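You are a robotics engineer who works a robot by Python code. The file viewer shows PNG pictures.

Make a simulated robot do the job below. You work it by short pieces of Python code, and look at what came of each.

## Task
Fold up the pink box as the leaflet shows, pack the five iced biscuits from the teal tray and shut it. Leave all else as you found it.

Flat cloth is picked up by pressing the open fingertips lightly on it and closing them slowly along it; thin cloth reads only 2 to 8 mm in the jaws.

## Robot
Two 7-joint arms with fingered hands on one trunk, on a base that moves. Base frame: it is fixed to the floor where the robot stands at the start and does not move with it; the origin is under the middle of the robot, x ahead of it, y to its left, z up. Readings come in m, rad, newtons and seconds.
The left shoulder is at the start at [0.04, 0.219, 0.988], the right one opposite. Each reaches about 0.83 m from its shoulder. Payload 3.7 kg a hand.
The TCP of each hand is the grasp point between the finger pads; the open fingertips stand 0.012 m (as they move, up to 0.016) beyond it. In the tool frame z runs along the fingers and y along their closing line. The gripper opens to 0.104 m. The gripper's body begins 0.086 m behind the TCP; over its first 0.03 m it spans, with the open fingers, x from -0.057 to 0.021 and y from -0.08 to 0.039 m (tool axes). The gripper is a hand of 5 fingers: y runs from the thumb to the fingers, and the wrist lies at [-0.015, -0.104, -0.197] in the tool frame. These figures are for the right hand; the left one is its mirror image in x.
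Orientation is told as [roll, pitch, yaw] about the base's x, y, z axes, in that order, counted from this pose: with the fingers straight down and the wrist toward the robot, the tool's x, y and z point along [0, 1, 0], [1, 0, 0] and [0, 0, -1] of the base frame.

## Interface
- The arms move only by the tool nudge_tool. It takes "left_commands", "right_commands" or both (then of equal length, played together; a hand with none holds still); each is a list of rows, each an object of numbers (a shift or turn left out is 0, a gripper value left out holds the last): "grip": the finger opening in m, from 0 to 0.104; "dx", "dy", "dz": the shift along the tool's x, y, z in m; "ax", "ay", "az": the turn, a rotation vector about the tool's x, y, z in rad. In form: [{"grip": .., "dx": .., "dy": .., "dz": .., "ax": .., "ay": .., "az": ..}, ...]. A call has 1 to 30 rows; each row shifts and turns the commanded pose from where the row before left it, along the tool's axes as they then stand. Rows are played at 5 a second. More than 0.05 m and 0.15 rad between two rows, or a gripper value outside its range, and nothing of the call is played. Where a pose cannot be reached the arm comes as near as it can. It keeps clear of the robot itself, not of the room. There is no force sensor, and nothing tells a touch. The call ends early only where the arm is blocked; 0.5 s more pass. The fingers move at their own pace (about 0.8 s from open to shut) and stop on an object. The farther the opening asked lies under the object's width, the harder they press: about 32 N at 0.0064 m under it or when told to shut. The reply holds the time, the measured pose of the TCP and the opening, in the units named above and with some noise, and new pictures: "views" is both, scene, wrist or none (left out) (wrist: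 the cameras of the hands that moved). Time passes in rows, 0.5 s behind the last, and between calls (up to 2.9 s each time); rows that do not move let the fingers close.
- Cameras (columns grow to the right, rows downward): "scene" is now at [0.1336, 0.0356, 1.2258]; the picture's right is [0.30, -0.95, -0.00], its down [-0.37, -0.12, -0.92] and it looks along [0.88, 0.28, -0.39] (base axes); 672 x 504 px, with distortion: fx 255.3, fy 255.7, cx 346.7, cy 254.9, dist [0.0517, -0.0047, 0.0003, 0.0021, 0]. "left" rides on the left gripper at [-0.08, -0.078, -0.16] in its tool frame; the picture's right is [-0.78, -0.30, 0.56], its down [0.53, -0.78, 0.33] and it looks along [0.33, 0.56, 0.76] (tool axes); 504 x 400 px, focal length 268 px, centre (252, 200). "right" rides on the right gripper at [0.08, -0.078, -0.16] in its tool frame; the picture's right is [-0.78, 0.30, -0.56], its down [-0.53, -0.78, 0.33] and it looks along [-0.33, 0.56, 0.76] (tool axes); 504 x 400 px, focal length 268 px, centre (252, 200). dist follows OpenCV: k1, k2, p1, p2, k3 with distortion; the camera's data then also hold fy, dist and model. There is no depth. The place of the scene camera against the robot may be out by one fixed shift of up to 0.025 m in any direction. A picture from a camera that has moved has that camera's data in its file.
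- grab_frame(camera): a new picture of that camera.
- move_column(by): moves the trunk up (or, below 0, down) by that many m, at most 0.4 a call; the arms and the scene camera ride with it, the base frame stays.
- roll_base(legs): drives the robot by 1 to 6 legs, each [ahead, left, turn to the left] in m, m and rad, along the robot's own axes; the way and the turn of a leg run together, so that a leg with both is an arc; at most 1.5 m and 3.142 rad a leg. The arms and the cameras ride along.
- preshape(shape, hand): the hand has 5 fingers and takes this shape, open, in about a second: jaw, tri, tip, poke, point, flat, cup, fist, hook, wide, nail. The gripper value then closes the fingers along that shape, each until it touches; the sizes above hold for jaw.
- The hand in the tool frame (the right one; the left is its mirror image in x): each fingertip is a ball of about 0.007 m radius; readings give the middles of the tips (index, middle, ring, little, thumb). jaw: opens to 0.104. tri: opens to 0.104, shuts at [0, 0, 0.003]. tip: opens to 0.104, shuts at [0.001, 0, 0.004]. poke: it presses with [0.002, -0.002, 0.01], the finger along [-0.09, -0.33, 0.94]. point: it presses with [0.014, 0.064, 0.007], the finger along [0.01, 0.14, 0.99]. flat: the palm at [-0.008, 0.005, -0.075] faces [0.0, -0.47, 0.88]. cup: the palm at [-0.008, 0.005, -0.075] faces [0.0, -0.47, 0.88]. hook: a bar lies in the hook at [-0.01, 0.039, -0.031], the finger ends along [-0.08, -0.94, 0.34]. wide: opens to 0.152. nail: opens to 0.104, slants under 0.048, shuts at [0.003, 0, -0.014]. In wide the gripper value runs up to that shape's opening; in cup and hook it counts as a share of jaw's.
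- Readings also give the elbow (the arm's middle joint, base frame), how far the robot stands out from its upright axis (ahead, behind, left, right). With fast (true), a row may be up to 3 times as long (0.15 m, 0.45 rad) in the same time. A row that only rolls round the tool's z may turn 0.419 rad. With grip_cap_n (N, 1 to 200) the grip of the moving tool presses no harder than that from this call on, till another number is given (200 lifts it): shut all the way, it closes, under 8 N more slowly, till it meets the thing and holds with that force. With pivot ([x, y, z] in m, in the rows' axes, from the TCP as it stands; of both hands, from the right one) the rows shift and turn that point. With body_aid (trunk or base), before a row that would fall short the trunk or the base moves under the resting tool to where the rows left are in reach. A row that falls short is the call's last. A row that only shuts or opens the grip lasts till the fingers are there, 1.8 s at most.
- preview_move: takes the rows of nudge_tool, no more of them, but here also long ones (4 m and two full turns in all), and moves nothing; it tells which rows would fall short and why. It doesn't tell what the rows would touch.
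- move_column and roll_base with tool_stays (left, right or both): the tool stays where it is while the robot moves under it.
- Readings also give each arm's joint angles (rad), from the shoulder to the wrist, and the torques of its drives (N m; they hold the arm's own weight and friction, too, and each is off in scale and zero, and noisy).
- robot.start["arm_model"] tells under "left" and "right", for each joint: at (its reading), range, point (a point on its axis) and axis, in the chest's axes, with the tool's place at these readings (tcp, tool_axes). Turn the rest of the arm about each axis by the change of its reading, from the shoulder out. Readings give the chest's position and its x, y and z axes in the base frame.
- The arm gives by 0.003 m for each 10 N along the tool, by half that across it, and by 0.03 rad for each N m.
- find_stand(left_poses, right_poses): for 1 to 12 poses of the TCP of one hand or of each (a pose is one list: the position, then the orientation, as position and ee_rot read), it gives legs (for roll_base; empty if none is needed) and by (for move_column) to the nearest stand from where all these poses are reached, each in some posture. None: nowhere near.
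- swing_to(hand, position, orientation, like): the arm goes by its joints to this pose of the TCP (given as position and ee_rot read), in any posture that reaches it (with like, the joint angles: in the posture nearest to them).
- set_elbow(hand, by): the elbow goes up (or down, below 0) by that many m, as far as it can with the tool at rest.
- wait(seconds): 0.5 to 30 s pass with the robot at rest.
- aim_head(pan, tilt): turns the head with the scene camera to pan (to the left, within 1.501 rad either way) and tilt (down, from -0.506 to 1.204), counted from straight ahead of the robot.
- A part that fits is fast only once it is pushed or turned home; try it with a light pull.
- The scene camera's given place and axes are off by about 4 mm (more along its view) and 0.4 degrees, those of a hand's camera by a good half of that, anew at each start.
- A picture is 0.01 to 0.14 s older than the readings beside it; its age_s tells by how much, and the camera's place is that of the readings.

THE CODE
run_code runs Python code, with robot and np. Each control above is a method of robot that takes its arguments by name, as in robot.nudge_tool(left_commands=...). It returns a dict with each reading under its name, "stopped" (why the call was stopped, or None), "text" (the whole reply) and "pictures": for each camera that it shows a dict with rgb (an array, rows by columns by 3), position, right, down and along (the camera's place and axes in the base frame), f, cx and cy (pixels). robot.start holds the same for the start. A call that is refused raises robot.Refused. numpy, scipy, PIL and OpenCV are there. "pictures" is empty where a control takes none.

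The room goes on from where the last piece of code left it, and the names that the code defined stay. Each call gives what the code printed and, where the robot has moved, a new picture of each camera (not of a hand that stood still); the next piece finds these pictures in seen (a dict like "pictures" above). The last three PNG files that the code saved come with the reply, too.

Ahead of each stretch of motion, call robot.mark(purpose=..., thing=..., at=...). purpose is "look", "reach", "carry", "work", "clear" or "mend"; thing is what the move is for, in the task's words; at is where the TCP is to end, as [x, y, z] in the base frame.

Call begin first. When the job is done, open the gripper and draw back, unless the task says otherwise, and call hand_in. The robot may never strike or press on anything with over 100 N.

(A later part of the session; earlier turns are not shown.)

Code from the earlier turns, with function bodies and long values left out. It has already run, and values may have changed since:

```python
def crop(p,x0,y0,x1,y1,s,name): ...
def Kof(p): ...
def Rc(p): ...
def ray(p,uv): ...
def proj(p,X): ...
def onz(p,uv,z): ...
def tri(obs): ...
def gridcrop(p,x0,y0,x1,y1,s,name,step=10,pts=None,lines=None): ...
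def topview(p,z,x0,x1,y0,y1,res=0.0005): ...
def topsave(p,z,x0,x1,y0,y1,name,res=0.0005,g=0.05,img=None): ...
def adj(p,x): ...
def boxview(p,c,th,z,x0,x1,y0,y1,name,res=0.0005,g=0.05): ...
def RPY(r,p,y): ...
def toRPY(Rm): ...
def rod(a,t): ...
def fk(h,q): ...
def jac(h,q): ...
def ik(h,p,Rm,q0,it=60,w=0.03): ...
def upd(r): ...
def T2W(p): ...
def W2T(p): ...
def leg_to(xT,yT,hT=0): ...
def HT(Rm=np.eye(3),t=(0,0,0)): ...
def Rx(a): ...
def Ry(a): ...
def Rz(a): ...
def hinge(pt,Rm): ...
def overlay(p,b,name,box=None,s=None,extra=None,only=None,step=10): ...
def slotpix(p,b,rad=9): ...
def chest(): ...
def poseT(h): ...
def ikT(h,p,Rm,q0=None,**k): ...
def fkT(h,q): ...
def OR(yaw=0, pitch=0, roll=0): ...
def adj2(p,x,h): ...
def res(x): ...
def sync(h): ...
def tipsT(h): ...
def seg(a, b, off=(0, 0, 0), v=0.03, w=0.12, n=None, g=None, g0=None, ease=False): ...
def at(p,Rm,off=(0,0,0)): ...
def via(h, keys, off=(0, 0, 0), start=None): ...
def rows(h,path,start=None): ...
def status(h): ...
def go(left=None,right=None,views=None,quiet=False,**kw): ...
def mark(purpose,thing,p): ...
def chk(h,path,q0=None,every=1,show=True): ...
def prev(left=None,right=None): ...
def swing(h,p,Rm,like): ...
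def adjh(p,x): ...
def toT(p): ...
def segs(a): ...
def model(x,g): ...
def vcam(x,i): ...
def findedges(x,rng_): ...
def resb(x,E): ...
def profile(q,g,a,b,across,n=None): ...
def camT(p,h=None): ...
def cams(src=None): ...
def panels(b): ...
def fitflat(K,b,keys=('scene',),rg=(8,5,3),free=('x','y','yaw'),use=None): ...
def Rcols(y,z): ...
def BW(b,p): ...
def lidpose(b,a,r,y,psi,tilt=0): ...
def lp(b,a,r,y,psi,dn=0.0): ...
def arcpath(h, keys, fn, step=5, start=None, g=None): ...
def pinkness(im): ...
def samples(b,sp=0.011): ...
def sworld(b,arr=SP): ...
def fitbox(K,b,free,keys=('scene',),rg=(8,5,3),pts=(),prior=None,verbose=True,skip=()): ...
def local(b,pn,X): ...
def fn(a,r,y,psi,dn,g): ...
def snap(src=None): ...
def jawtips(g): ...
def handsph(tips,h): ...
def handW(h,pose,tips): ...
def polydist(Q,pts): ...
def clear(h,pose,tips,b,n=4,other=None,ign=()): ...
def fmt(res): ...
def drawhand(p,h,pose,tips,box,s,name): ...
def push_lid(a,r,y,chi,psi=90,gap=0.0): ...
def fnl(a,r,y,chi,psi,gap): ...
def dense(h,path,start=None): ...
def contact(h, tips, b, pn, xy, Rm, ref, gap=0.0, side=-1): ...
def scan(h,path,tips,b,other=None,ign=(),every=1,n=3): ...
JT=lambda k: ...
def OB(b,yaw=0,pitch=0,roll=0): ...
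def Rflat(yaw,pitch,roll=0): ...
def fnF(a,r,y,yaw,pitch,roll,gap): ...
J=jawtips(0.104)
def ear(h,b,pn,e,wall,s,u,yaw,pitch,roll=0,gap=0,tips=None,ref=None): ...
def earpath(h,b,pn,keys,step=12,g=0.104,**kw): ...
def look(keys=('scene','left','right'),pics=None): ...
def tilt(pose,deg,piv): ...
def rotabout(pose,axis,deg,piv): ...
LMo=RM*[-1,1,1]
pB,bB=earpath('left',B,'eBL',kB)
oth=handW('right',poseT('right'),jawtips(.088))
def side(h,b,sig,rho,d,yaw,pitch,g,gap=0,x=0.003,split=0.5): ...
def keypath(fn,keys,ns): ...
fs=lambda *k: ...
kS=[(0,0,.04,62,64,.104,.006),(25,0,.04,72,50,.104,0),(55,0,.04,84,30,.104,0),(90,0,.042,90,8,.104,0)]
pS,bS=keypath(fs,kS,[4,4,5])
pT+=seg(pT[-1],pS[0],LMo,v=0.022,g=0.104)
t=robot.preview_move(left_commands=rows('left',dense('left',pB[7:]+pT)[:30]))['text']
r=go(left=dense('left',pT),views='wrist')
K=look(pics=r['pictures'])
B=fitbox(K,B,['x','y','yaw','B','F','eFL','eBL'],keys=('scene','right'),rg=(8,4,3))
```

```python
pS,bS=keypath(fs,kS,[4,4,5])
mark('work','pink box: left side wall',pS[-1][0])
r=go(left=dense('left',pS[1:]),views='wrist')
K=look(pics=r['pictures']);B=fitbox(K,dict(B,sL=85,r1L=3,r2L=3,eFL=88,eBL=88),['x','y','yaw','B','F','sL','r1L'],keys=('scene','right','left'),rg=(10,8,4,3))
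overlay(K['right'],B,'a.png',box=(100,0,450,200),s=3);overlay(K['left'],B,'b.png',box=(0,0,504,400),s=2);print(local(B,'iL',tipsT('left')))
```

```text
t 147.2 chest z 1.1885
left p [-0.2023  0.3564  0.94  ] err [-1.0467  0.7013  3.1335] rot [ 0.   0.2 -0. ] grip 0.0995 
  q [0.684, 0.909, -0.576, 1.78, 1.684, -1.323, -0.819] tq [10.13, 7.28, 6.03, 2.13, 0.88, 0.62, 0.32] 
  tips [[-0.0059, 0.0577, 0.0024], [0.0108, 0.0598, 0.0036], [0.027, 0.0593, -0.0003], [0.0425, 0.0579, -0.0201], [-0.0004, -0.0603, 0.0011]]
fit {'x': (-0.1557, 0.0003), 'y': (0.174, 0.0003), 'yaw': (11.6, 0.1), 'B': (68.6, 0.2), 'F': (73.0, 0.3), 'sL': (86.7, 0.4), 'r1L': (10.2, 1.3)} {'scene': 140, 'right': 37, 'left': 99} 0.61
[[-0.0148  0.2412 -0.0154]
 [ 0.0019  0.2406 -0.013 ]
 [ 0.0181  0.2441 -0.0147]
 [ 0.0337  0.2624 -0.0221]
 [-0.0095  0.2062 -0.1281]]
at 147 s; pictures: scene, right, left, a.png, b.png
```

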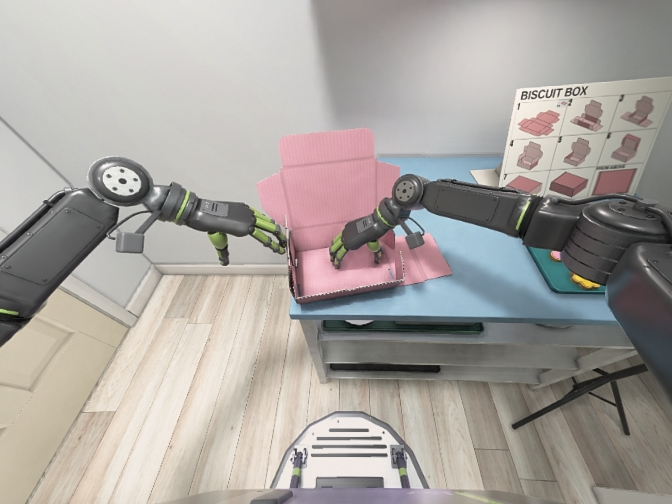

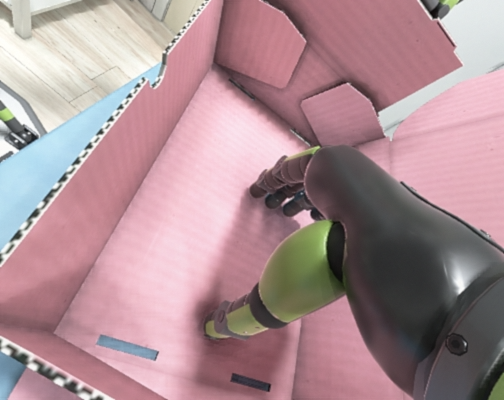

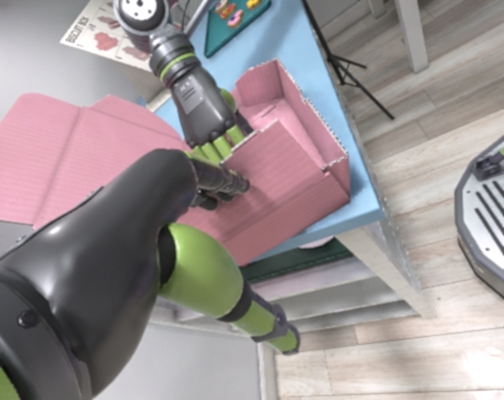

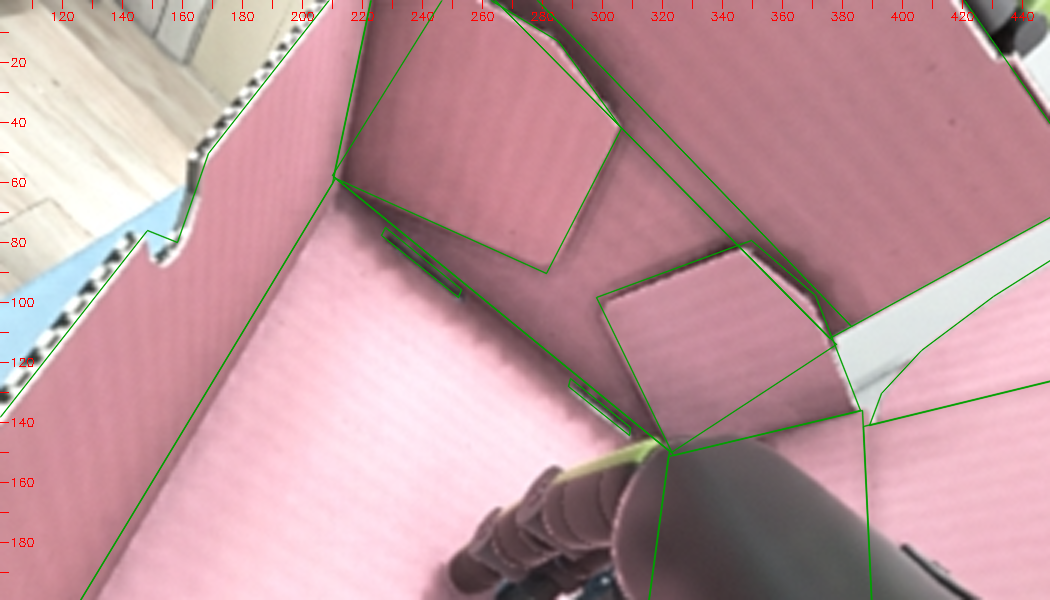

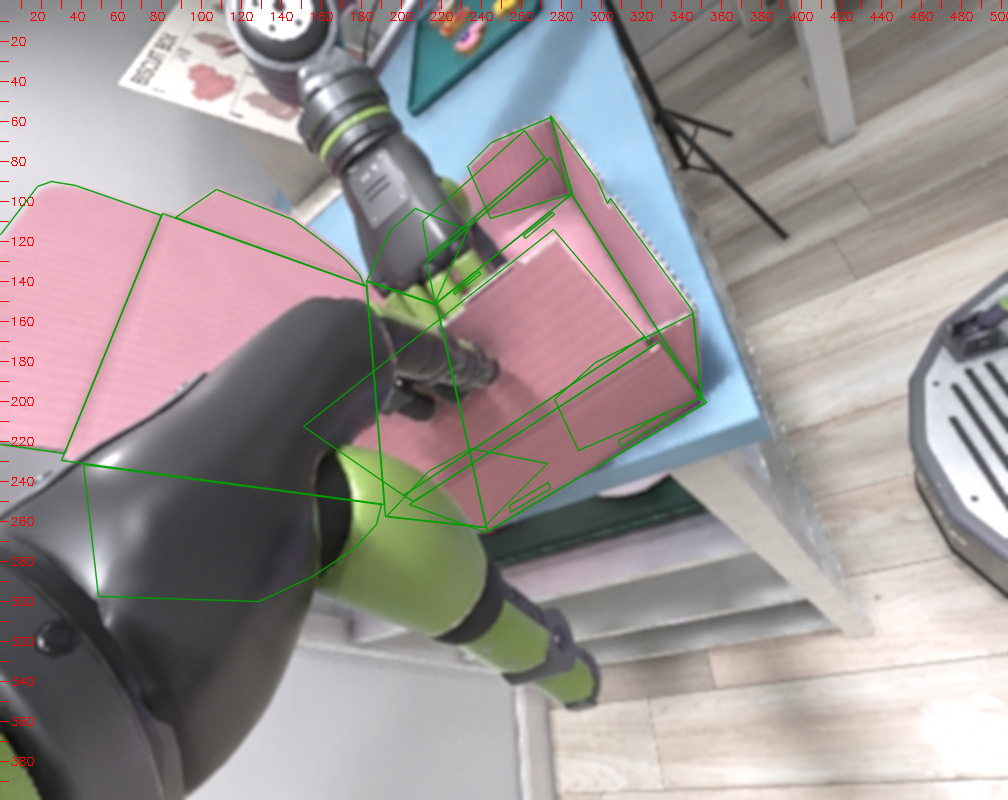

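```python
kR=[(88,8,.045,90,8,.104,0),(92,25,.05,90,4,.104,0),(93,55,.052,90,0,.104,0)]
pR,bR=keypath(fs,kR,[2,3])
scan('left',pR,J,bR,oth,ign=[('tip[012]','iL')],n=3)
mark('work','pink box: left inner wall',pR[-1][0])
r=go(left=dense('left',pR[1:]),views='wrist')
K=look(pics=r['pictures']);B=fitbox(K,dict(B,sL=97,r1L=24,r2L=22),['x','y','yaw','B','F','sL','r1L','r2L'],keys=('scene','right','left'),rg=(10,8,4,3))
overlay(K['right'],B,'a.png',box=(100,0,450,200),s=3);overlay(K['left'],B,'b.png',box=(100,50,420,320),s=3);gridcrop(K['scene'],250,190,380,320,7,'c.png');print(local(B,'iL',tipsT('left')))
```

```text
0 f1/iL 3  f2/iL 5  f0/iL 7
1 f1/iL 4  f2/iL 7  f0/iL 8
2 f1/iL 6  f2/iL 9  f0/iL 10
3 f1/iL 8  f0/iL 11  f2/iL 11
4 f1/iL 10  f0/iL 12  f2/iL 13
5 f1/iL 11  f0/iL 13  f2/iL 14
t 148.7 chest z 1.1895
left p [-0.192   0.3033  0.9385] err [-1.9618  1.533   1.7471] rot [-0.3 -0.1 -0.2] grip 0.0992 
  q [0.845, 0.745, -0.728, 1.785, 1.484, -1.407, -0.609] tq [11.45, 4.16, 5.13, 2.25, 0.75, 0.73, 0.36] 
  tips [[-0.0059, 0.0577, 0.0024], [0.0111, 0.0583, 0.0019], [0.027, 0.0593, -0.0003], [0.0425, 0.0579, -0.0201], [0.0003, -0.059, 0.0019]]
fit {'x': (-0.1562, 0.0003), 'y': (0.173, 0.0003), 'yaw': (11.7, 0.1), 'B': (67.8, 0.2), 'F': (74.1, 0.4), 'sL': (94.1, 0.5), 'r1L': (7.6, 8.3), 'r2L': (43.0, 8.5)} {'scene': 126, 'right': 25, 'left': 97} 0.71
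[[-0.015   0.248  -0.0096]
 [ 0.002   0.2488 -0.0096]
 [ 0.0179  0.251  -0.0108]
 [ 0.0334  0.2613 -0.0278]
 [-0.0081  0.1528 -0.077 ]]
at 149 s; pictures: scene, right, left, a.png, b.png, c.png
```

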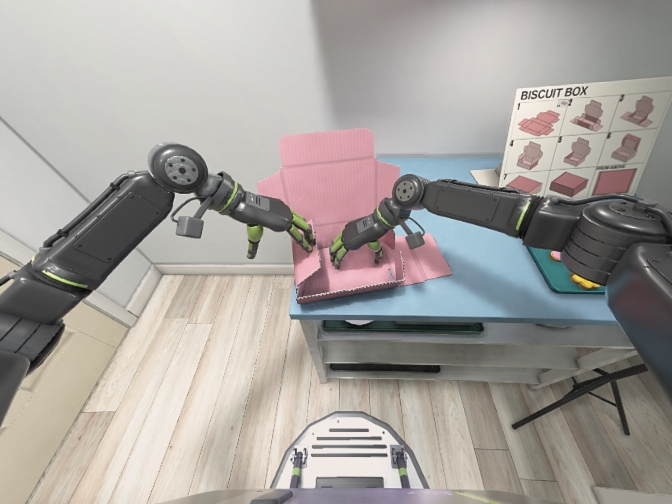

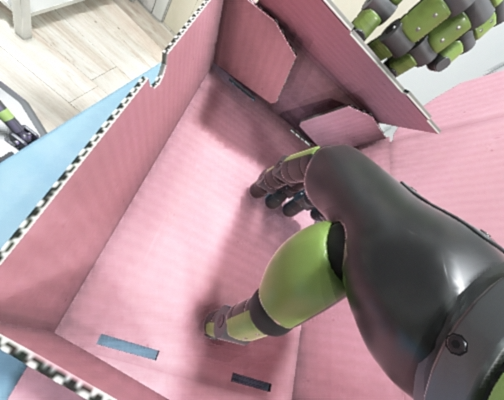

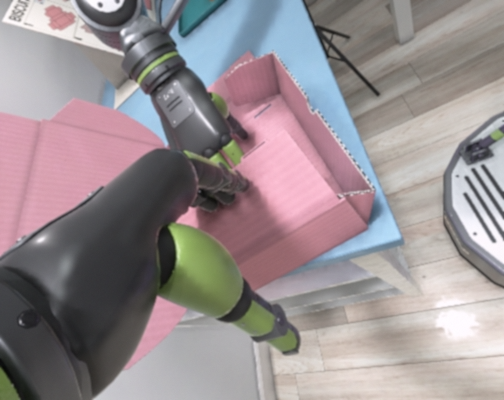

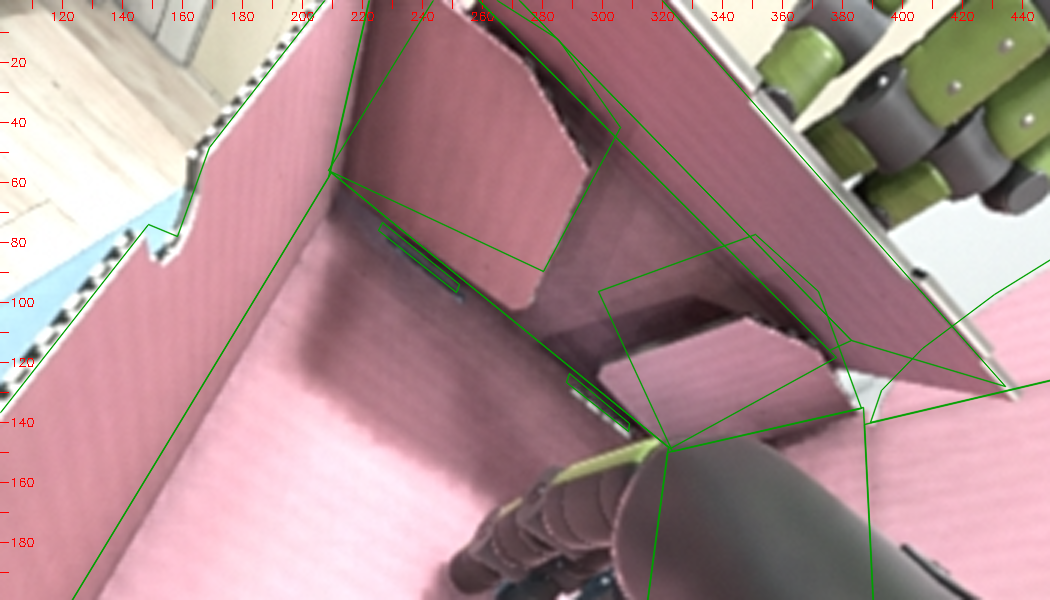

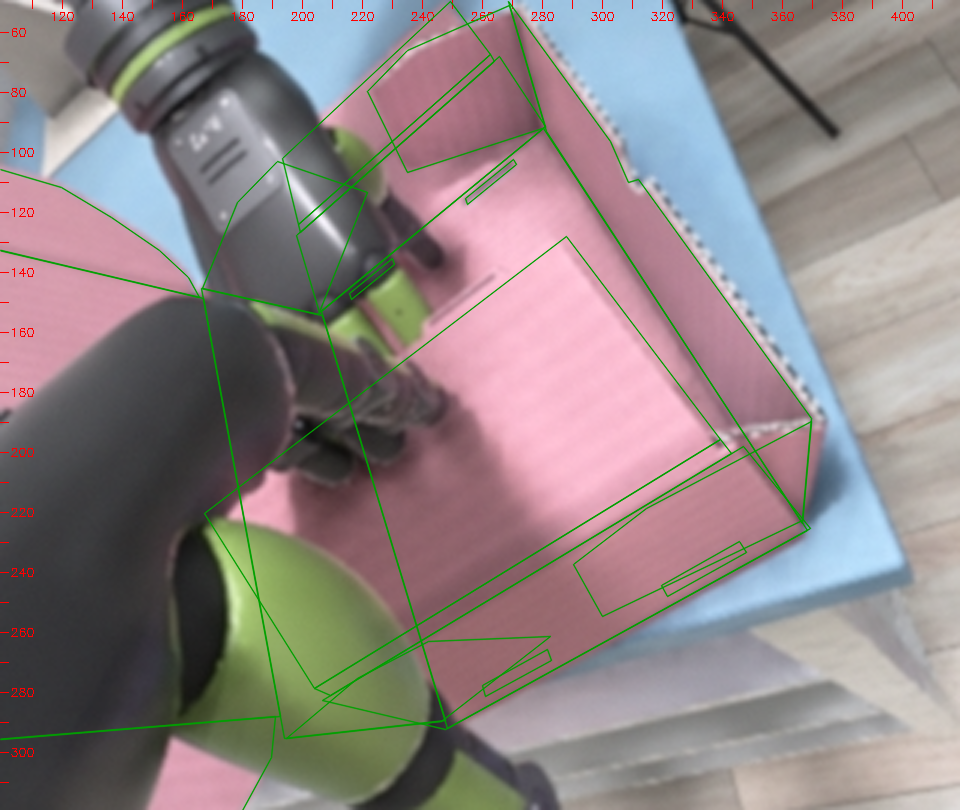

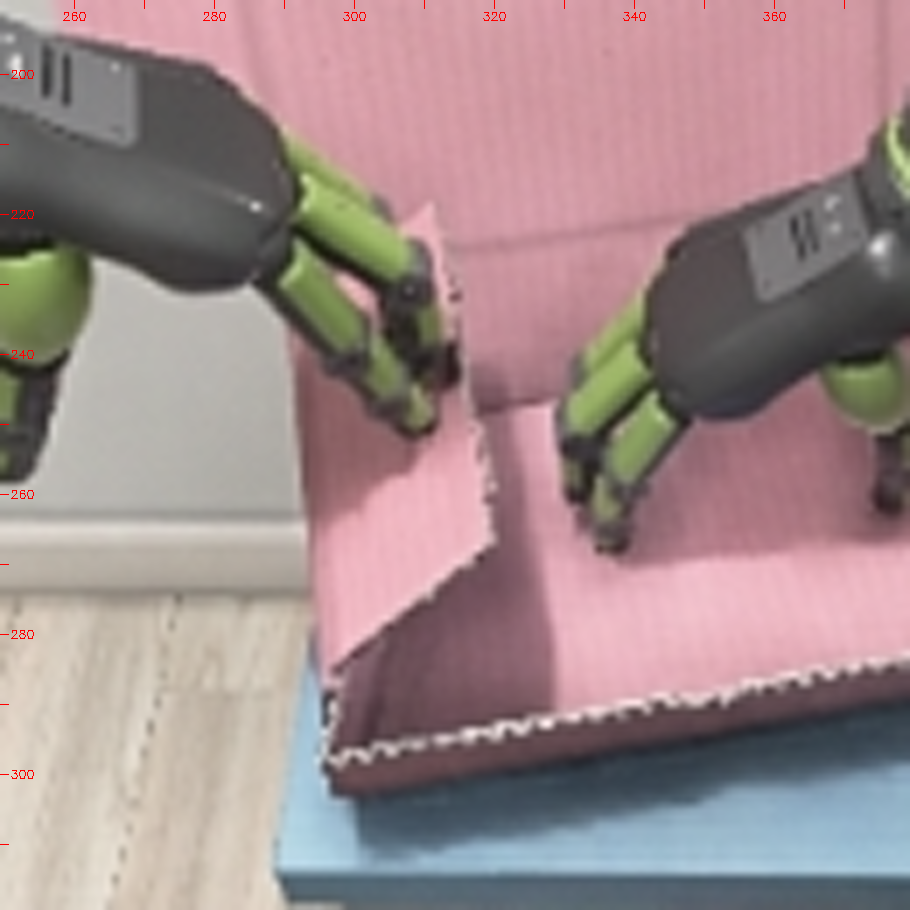

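```python
pts=[('right','eFL',(-.0785,.1895),(275.3,103.5)),('right','eFL',(-.128,.1895),(295.7,57.3)),('right','eBL',(.0785,.1895),(299.7,122.3)),('right','eBL',(.128,.1895),(348,105.3)),
('right','iL',(.071,.2632),(438,131.5)),('scene','iL',(.071,.2632),(311,218.4)),('scene','iL',(-.071,.2632),(320.2,266.6)),('left','iL',(-.071,.2632),(290.3,128)),('right','sL',(.0775,.189),(378,121.5))]
B=fitbox(K,dict(B,sL=102,r1L=20,r2L=18,eFL=103,eBL=105),['x','y','yaw','B','F','sL','r1L','r2L','eFL','eBL'],keys=('scene','right','left'),rg=(4,3),pts=pts)
overlay(K['right'],B,'a.png',box=(190,0,450,200),s=4);overlay(K['left'],B,'b.png',box=(200,100,400,300),s=5);gridcrop(K['left'],280,160,390,260,9,'c.png');print(local(B,'iL',tipsT('left')))
```

```text
fit {'x': (-0.1551, 0.0003), 'y': (0.1747, 0.0002), 'yaw': (11.5, 0.1), 'B': (68.4, 0.2), 'F': (72.9, 0.3), 'sL': (95.5, 0.3), 'r1L': (21.4, 6.8), 'r2L': (25.9, 7.1), 'eFL': (109.9, 1.9), 'eBL': (113.3, 0.3)} {'scene': 156, 'right': 28, 'left': 96} 0.96
[[-0.0166  0.2471 -0.0097]
 [ 0.0004  0.248  -0.0098]
 [ 0.0163  0.2501 -0.0109]
 [ 0.0318  0.2609 -0.0275]
 [-0.0102  0.1542 -0.0803]]
at 149 s; pictures: a.png, b.png, c.png
```

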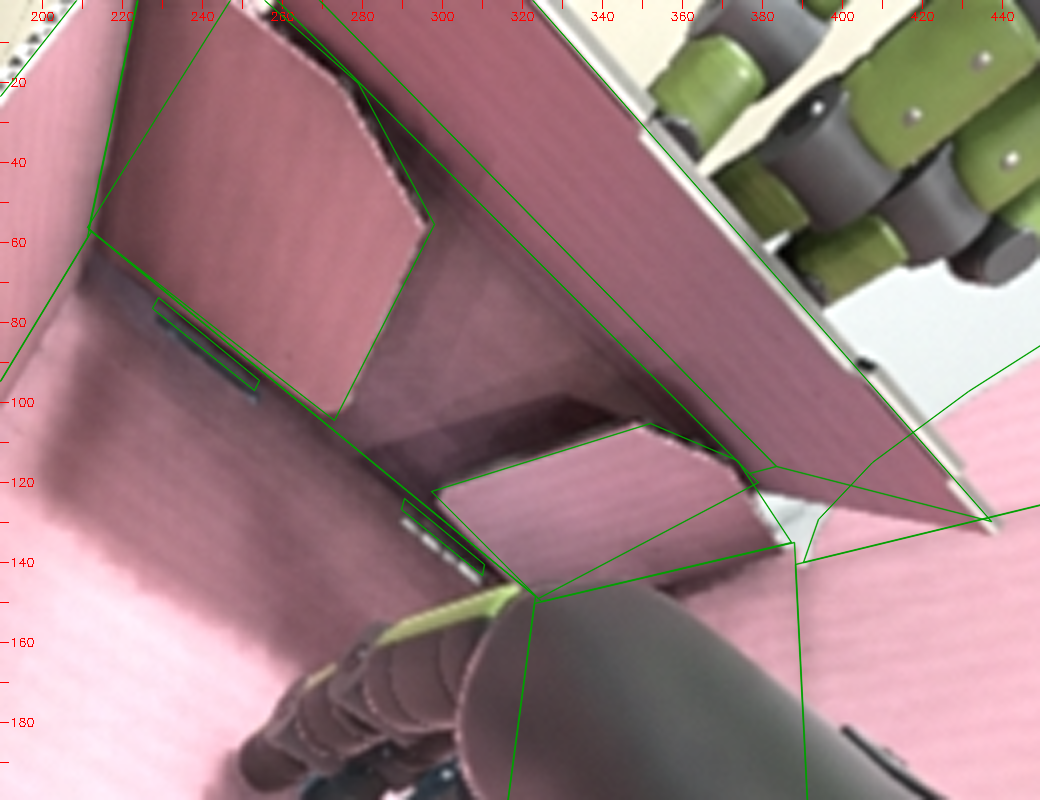

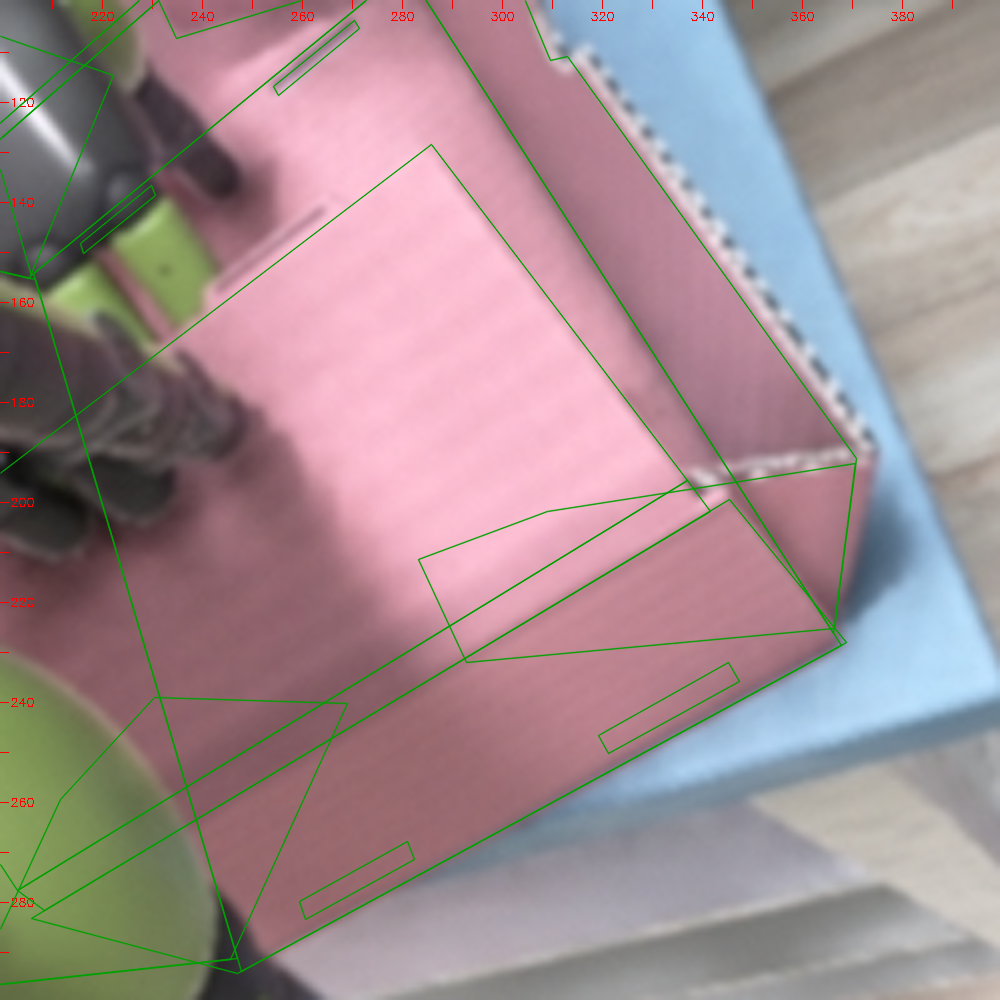

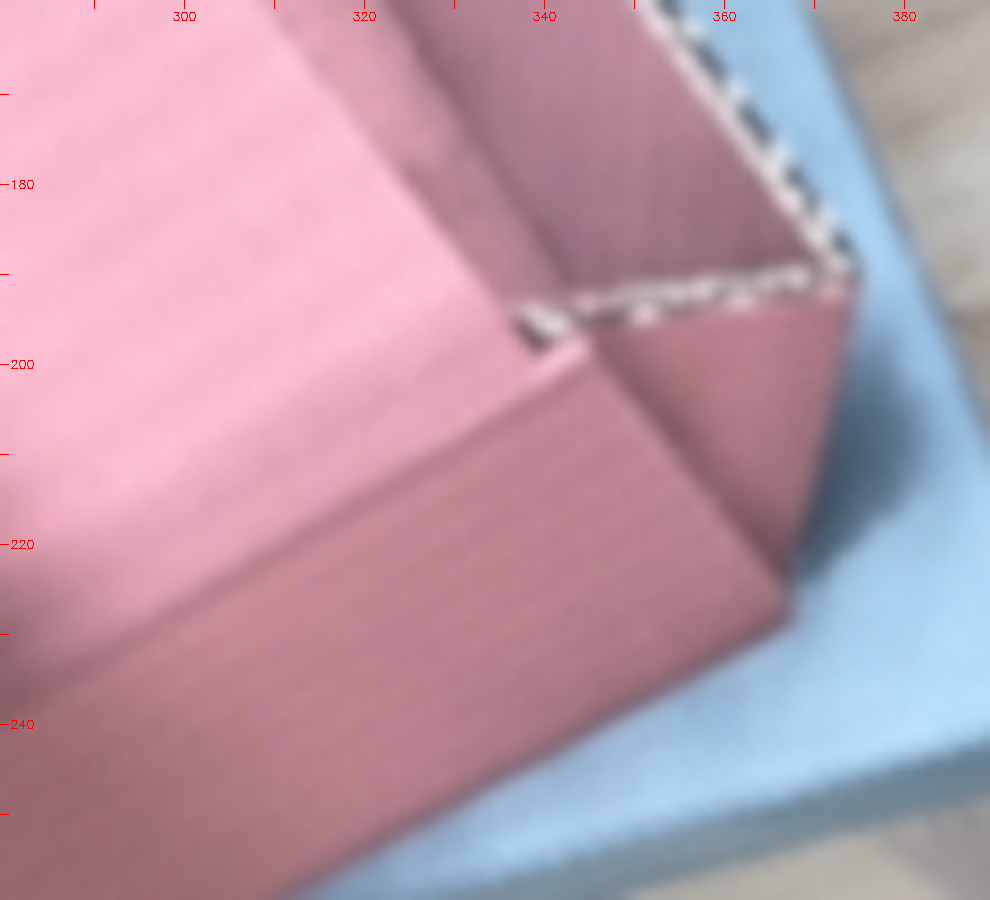

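```python
kR=[(95,48,.052,90,0,.104,0),(94,85,.05,90,0,.104,0),(92,118,.047,90,-3,.09,0)]
pR,bR=keypath(fs,kR,[3,3])
scan('left',pR,JT,bR,oth,ign=[('tip[012]','iL')],n=3,every=2)
r=go(left=dense('left',pR[1:]),views='wrist')
K=look(pics=r['pictures']);B=fitbox(K,dict(B,sL=93,r1L=58,r2L=58,B=76,F=78),['x','y','yaw','B','F','sL','r1L','r2L'],keys=('scene','right','left'),rg=(10,8,4,3))
overlay(K['right'],B,'a.png',box=(190,0,450,200),s=4);gridcrop(K['left'],200,100,420,300,5,'b.png');gridcrop(K['scene'],250,190,380,320,7,'c.png');print(local(B,'iL',tipsT('left')))
```

```text
0 f1/iL 10  f0/iL 12  f2/iL 14
2 f1/iL 13  f0/iL 13  f2/iL 16
4 f0/iL 12  f1/iL 13  f2/iL 16
6 f0/iL 11  f1/iL 12  f2/iL 15
t 150.4 chest z 1.1893
left p [-0.1873  0.2834  0.9121] err [-0.8322 -5.1587 26.3108] rot [-4.6 -1.6 -0.3] grip 0.0876 
  q [0.799, 0.7, -0.754, 1.745, 1.436, -1.33, -0.649] tq [-4.34, 7.37, -7.83, -5.2, -3.78, -3.3, 0.01] 
  tips [[-0.0061, 0.0484, 0.0032], [0.0101, 0.0516, 0.0032], [0.0279, 0.0528, 0.0002], [0.0434, 0.0536, -0.0171], [-0.0004, -0.0291, 0.0061]]
fit {'x': (-0.1556, 0.0003), 'y': (0.1746, 0.0002), 'yaw': (11.5, 0.1), 'B': (69.2, 0.2), 'F': (72.6, 0.3), 'sL': (95.4, 0.3), 'r1L': (55.2, 3.0), 'r2L': (58.0, 18.0)} {'scene': 148, 'right': 42, 'left': 102} 0.56
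[[-0.0157  0.2265 -0.0338]
 [ 0.0005  0.2292 -0.0356]
 [ 0.0183  0.2288 -0.039 ]
 [ 0.0336  0.2207 -0.0546]
 [-0.0094  0.1611  0.0078]]
at 150 s; pictures: scene, left, a.png, b.png, c.png
```

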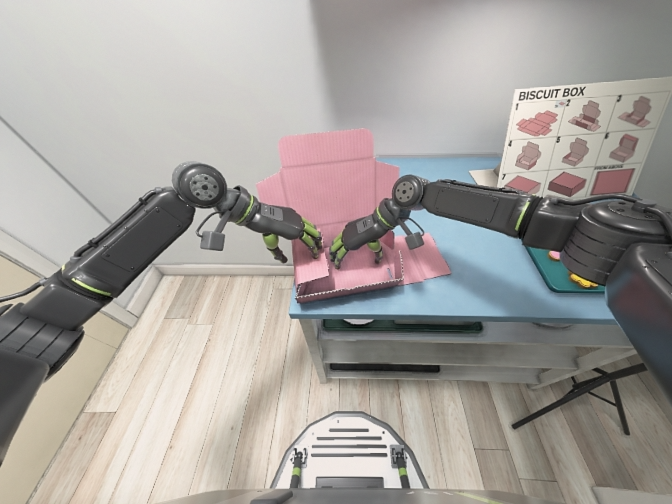

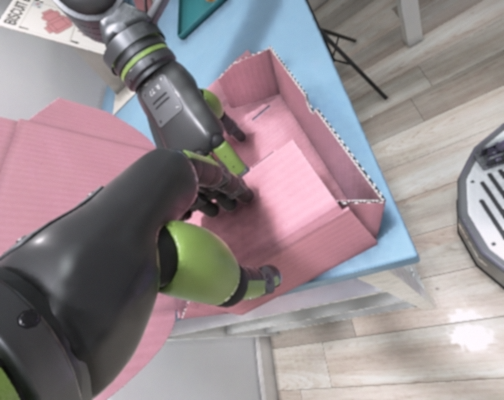

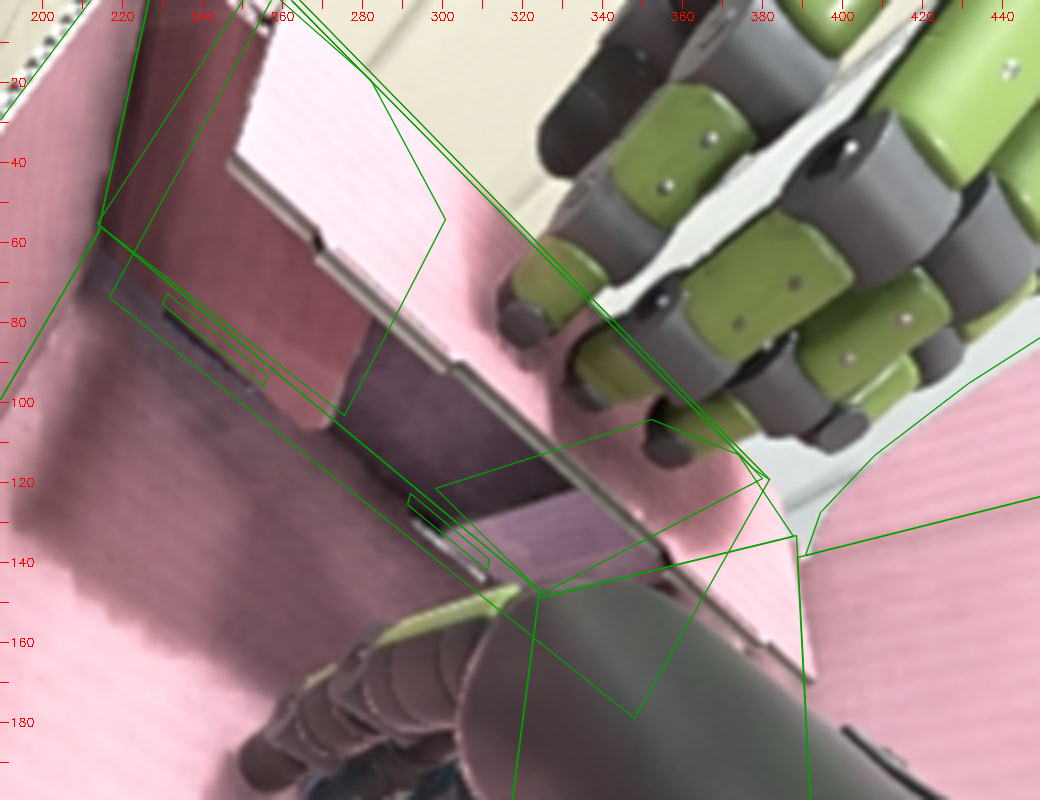

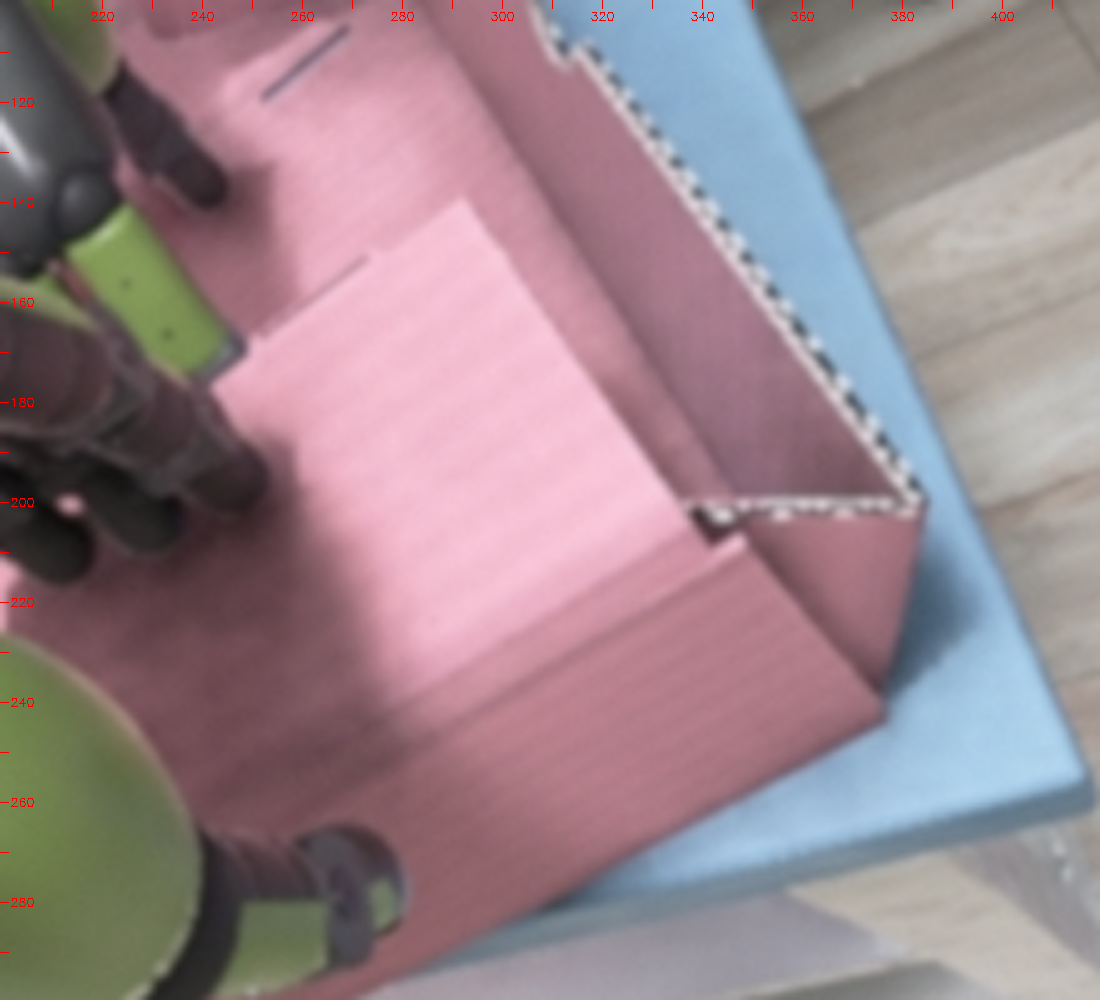

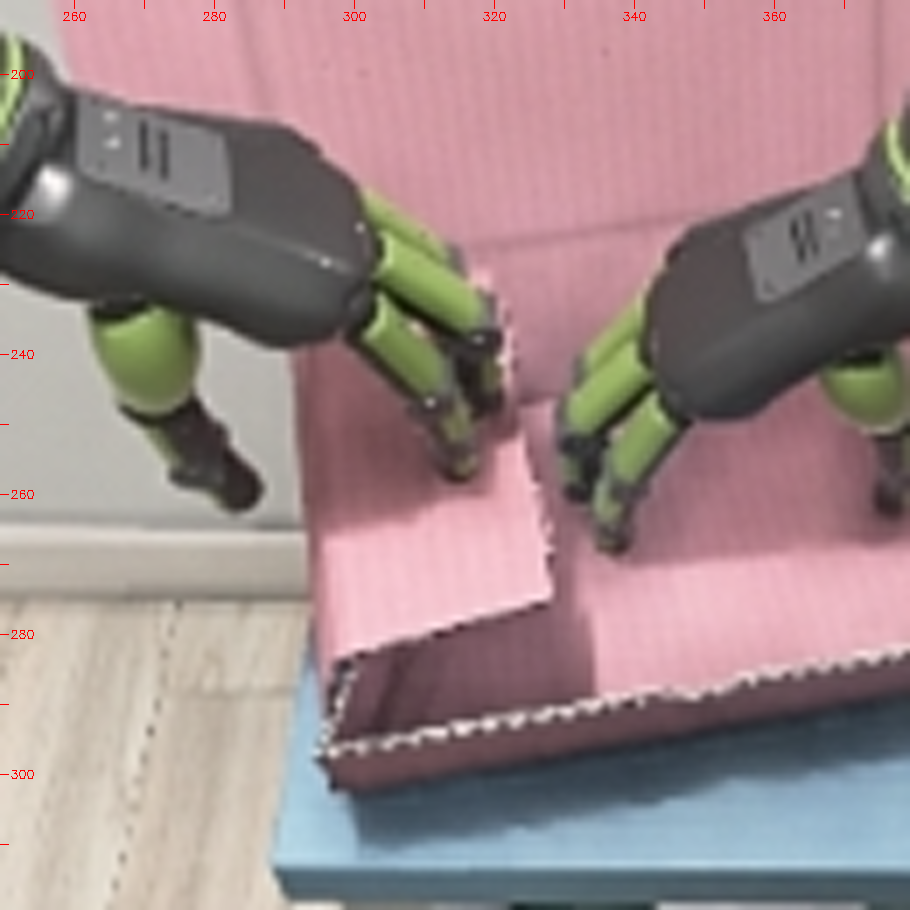

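```python
import inspect
K=look(['scene','left','right'])
status()
print(B)
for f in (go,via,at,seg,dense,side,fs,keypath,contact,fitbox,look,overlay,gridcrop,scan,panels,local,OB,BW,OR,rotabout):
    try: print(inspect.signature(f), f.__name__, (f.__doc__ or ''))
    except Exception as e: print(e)
```

```text
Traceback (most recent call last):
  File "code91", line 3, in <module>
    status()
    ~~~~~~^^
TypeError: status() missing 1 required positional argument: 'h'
at 150 s; pictures: none, as the robot has not moved
```

```python
import inspect
for h in ('left','right'): status(h)
print(B)
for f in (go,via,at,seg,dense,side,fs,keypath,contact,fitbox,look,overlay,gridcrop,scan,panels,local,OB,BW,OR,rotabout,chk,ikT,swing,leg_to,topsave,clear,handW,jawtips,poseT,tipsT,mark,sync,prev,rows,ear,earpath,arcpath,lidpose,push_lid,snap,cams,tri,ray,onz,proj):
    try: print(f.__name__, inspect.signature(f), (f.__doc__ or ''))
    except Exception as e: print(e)
print(K.keys(), K['scene'].keys())
```

```text
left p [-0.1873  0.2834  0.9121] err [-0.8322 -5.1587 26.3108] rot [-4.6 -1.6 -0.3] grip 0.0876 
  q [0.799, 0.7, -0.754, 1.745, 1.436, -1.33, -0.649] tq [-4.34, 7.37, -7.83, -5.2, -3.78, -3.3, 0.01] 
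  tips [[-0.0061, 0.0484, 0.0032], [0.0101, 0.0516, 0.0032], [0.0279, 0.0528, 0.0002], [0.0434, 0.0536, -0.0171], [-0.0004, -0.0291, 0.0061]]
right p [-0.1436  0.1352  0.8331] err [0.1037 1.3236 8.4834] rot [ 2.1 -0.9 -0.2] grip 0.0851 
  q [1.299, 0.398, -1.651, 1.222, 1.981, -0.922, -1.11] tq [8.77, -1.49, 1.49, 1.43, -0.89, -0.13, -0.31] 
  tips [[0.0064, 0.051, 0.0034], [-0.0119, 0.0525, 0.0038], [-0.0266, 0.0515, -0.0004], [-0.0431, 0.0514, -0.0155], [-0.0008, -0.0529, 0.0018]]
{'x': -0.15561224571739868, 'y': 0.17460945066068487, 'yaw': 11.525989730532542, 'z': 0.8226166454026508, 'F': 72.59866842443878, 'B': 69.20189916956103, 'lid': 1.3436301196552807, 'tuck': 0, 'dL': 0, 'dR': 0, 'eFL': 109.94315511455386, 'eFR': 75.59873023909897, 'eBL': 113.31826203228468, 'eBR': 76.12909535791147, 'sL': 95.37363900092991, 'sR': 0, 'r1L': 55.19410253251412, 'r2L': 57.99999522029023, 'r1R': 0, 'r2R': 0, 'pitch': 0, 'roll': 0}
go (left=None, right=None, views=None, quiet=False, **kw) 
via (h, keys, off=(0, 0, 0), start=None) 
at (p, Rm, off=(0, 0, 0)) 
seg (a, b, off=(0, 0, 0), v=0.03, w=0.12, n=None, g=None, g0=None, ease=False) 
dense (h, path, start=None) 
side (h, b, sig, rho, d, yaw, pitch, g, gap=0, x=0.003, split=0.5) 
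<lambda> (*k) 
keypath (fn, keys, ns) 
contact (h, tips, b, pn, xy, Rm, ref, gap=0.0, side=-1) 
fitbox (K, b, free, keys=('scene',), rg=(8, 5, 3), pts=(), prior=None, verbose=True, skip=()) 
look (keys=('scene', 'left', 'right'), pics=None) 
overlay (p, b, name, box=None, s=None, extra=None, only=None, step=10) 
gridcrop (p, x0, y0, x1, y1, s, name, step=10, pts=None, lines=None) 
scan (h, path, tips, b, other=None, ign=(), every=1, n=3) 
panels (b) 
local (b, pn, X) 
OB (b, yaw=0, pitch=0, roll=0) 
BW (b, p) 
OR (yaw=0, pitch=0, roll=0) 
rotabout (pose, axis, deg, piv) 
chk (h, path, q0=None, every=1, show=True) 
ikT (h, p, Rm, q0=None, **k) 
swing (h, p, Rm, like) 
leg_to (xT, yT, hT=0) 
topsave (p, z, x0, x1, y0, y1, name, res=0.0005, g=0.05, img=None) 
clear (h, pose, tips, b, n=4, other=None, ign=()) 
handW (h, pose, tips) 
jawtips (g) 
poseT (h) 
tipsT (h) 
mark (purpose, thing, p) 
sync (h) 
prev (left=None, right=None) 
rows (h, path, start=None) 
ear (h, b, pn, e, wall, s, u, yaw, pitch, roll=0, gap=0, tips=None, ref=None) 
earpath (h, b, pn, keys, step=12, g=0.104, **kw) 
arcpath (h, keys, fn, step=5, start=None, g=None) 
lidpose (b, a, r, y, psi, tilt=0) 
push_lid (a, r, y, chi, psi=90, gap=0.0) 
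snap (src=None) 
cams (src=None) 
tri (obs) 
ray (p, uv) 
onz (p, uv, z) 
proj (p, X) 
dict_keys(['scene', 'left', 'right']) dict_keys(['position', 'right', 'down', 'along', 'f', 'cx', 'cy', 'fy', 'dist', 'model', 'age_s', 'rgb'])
at 150 s; pictures: none, as the robot has not moved
```

```python
from PIL import Image
for k in K:
    im=Image.fromarray(K[k]['rgb']); im=im.resize((im.width*2,im.height*2),Image.LANCZOS); im.save(f'v_{k}.png')
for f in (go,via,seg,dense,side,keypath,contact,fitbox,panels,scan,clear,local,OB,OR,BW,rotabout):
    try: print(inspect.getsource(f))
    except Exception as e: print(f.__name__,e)
```

```text
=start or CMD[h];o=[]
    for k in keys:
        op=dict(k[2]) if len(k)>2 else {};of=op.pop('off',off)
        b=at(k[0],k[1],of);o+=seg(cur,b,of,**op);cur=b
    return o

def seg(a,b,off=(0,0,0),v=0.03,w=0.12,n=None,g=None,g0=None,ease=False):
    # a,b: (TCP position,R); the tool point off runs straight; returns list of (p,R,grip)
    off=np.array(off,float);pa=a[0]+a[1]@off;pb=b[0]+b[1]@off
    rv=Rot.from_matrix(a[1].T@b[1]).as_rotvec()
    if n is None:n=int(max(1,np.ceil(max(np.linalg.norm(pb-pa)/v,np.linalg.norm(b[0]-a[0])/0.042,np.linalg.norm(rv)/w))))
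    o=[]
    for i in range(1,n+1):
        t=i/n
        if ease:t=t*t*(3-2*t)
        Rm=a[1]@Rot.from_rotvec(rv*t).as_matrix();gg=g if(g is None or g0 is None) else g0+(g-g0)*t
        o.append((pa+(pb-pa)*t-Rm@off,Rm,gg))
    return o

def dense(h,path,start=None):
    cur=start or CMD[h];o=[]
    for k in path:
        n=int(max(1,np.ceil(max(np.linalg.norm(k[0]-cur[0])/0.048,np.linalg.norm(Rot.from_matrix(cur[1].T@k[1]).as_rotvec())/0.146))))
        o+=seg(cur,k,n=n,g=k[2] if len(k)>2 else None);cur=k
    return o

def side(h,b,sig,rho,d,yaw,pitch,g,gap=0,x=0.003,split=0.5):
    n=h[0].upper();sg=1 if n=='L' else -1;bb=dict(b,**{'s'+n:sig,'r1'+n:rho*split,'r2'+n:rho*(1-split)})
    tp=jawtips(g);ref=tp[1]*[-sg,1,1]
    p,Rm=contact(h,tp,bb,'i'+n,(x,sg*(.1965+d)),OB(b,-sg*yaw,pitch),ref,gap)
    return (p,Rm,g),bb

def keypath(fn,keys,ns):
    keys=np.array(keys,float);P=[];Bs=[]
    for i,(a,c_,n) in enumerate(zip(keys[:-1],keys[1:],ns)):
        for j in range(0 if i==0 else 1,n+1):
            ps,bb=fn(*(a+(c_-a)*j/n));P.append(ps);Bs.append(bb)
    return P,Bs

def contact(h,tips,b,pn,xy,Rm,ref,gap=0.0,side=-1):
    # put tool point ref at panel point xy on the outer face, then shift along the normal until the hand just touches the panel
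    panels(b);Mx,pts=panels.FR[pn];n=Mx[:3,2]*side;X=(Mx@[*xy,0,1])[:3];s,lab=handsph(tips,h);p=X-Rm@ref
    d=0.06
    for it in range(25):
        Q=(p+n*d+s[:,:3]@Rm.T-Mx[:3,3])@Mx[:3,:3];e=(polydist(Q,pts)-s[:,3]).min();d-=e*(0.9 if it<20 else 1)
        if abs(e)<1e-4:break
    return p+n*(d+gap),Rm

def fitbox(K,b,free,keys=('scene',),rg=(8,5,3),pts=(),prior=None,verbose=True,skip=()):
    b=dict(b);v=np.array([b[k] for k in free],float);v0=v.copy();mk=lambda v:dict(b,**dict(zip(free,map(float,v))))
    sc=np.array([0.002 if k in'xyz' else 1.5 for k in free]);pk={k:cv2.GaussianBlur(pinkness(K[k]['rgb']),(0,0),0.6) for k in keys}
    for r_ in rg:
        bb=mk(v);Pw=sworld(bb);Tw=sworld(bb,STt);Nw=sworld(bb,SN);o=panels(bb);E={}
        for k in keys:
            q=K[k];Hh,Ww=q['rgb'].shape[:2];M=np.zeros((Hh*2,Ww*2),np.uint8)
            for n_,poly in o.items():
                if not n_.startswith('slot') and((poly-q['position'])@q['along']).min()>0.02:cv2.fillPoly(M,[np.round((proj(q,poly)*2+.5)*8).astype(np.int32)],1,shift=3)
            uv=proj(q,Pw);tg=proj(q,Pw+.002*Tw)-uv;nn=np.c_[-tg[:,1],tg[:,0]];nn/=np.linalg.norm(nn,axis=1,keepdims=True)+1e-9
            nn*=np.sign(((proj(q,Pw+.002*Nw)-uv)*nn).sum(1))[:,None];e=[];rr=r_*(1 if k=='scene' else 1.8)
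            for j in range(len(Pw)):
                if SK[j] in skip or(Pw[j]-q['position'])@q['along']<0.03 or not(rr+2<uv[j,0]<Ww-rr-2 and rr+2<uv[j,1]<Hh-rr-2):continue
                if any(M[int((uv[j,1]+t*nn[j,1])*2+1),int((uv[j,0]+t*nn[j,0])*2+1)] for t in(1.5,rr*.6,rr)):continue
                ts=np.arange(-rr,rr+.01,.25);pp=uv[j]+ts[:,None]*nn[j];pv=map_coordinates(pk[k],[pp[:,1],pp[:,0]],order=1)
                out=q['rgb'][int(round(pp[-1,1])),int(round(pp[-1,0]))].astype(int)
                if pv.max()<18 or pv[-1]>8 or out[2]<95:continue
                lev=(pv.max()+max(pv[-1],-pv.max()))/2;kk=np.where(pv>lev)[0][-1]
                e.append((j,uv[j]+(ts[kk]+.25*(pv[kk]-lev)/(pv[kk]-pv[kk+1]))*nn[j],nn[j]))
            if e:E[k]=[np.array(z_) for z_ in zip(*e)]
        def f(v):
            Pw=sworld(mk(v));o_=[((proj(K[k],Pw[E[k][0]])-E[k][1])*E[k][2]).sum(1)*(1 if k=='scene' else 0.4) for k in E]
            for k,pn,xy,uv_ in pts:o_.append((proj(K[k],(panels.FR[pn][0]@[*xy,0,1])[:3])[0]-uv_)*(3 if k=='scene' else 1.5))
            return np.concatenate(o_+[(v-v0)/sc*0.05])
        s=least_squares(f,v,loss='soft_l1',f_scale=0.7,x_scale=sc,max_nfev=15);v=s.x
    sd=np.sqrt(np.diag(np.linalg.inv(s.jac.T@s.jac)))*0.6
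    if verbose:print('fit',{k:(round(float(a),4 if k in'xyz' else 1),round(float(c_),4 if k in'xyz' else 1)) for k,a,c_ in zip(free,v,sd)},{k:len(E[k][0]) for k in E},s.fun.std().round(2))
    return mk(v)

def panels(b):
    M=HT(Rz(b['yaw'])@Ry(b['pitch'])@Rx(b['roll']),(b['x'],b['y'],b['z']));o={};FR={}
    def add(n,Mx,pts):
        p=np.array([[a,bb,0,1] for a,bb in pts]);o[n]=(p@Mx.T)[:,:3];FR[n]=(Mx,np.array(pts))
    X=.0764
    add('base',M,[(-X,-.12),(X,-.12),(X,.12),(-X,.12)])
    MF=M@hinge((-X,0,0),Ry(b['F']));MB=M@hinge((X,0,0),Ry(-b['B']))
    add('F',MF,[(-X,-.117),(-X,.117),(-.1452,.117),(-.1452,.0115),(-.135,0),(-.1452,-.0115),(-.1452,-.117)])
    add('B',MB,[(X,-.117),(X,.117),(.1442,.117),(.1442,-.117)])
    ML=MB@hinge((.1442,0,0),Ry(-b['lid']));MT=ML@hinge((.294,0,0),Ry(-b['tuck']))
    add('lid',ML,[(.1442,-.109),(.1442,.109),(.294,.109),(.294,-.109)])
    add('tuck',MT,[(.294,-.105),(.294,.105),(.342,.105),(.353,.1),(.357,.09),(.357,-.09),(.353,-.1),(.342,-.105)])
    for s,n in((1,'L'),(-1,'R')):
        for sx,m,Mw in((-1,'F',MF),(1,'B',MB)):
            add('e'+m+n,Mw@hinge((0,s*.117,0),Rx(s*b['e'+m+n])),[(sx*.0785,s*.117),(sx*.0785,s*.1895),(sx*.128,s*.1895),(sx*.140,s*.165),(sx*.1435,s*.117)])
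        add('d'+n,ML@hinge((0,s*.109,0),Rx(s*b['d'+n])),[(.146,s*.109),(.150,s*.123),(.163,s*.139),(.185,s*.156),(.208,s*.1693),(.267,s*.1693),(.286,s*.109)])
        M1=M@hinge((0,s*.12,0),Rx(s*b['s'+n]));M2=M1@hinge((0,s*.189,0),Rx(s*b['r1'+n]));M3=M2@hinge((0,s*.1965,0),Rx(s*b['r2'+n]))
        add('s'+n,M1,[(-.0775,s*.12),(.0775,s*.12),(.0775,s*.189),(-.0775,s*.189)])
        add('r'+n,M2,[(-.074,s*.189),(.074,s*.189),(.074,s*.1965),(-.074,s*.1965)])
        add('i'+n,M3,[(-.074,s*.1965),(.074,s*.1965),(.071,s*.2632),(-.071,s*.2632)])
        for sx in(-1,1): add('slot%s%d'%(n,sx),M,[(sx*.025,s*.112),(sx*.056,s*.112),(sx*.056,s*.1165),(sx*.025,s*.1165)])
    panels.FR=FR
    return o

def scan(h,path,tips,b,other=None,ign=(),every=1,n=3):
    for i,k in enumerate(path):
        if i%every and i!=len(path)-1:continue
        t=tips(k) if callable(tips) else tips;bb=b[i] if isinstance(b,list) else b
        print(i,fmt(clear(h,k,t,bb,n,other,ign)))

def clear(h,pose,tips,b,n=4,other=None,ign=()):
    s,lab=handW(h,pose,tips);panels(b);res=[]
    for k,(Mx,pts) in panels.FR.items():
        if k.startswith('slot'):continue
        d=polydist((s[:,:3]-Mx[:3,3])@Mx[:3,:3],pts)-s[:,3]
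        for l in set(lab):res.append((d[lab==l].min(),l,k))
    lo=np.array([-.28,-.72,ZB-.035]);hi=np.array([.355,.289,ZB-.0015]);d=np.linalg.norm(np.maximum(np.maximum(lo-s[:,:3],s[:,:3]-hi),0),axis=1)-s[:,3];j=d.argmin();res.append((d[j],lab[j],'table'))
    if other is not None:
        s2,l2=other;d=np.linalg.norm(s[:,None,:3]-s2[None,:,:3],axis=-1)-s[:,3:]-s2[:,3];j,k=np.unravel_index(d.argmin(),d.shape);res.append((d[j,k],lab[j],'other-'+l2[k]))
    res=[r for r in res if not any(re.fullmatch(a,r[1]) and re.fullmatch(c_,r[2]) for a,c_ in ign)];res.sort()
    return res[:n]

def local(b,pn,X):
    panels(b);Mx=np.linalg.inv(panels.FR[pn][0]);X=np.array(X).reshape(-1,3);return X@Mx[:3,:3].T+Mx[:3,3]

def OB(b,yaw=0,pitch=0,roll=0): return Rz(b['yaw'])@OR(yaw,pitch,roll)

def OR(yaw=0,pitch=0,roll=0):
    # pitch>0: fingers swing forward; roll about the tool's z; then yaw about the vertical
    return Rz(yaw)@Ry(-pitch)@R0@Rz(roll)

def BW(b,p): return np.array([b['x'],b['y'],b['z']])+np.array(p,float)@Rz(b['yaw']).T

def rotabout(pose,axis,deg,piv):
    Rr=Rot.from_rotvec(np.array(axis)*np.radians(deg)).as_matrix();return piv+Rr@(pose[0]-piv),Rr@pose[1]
at 150 s; pictures: v_scene.png, v_left.png, v_right.png
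```

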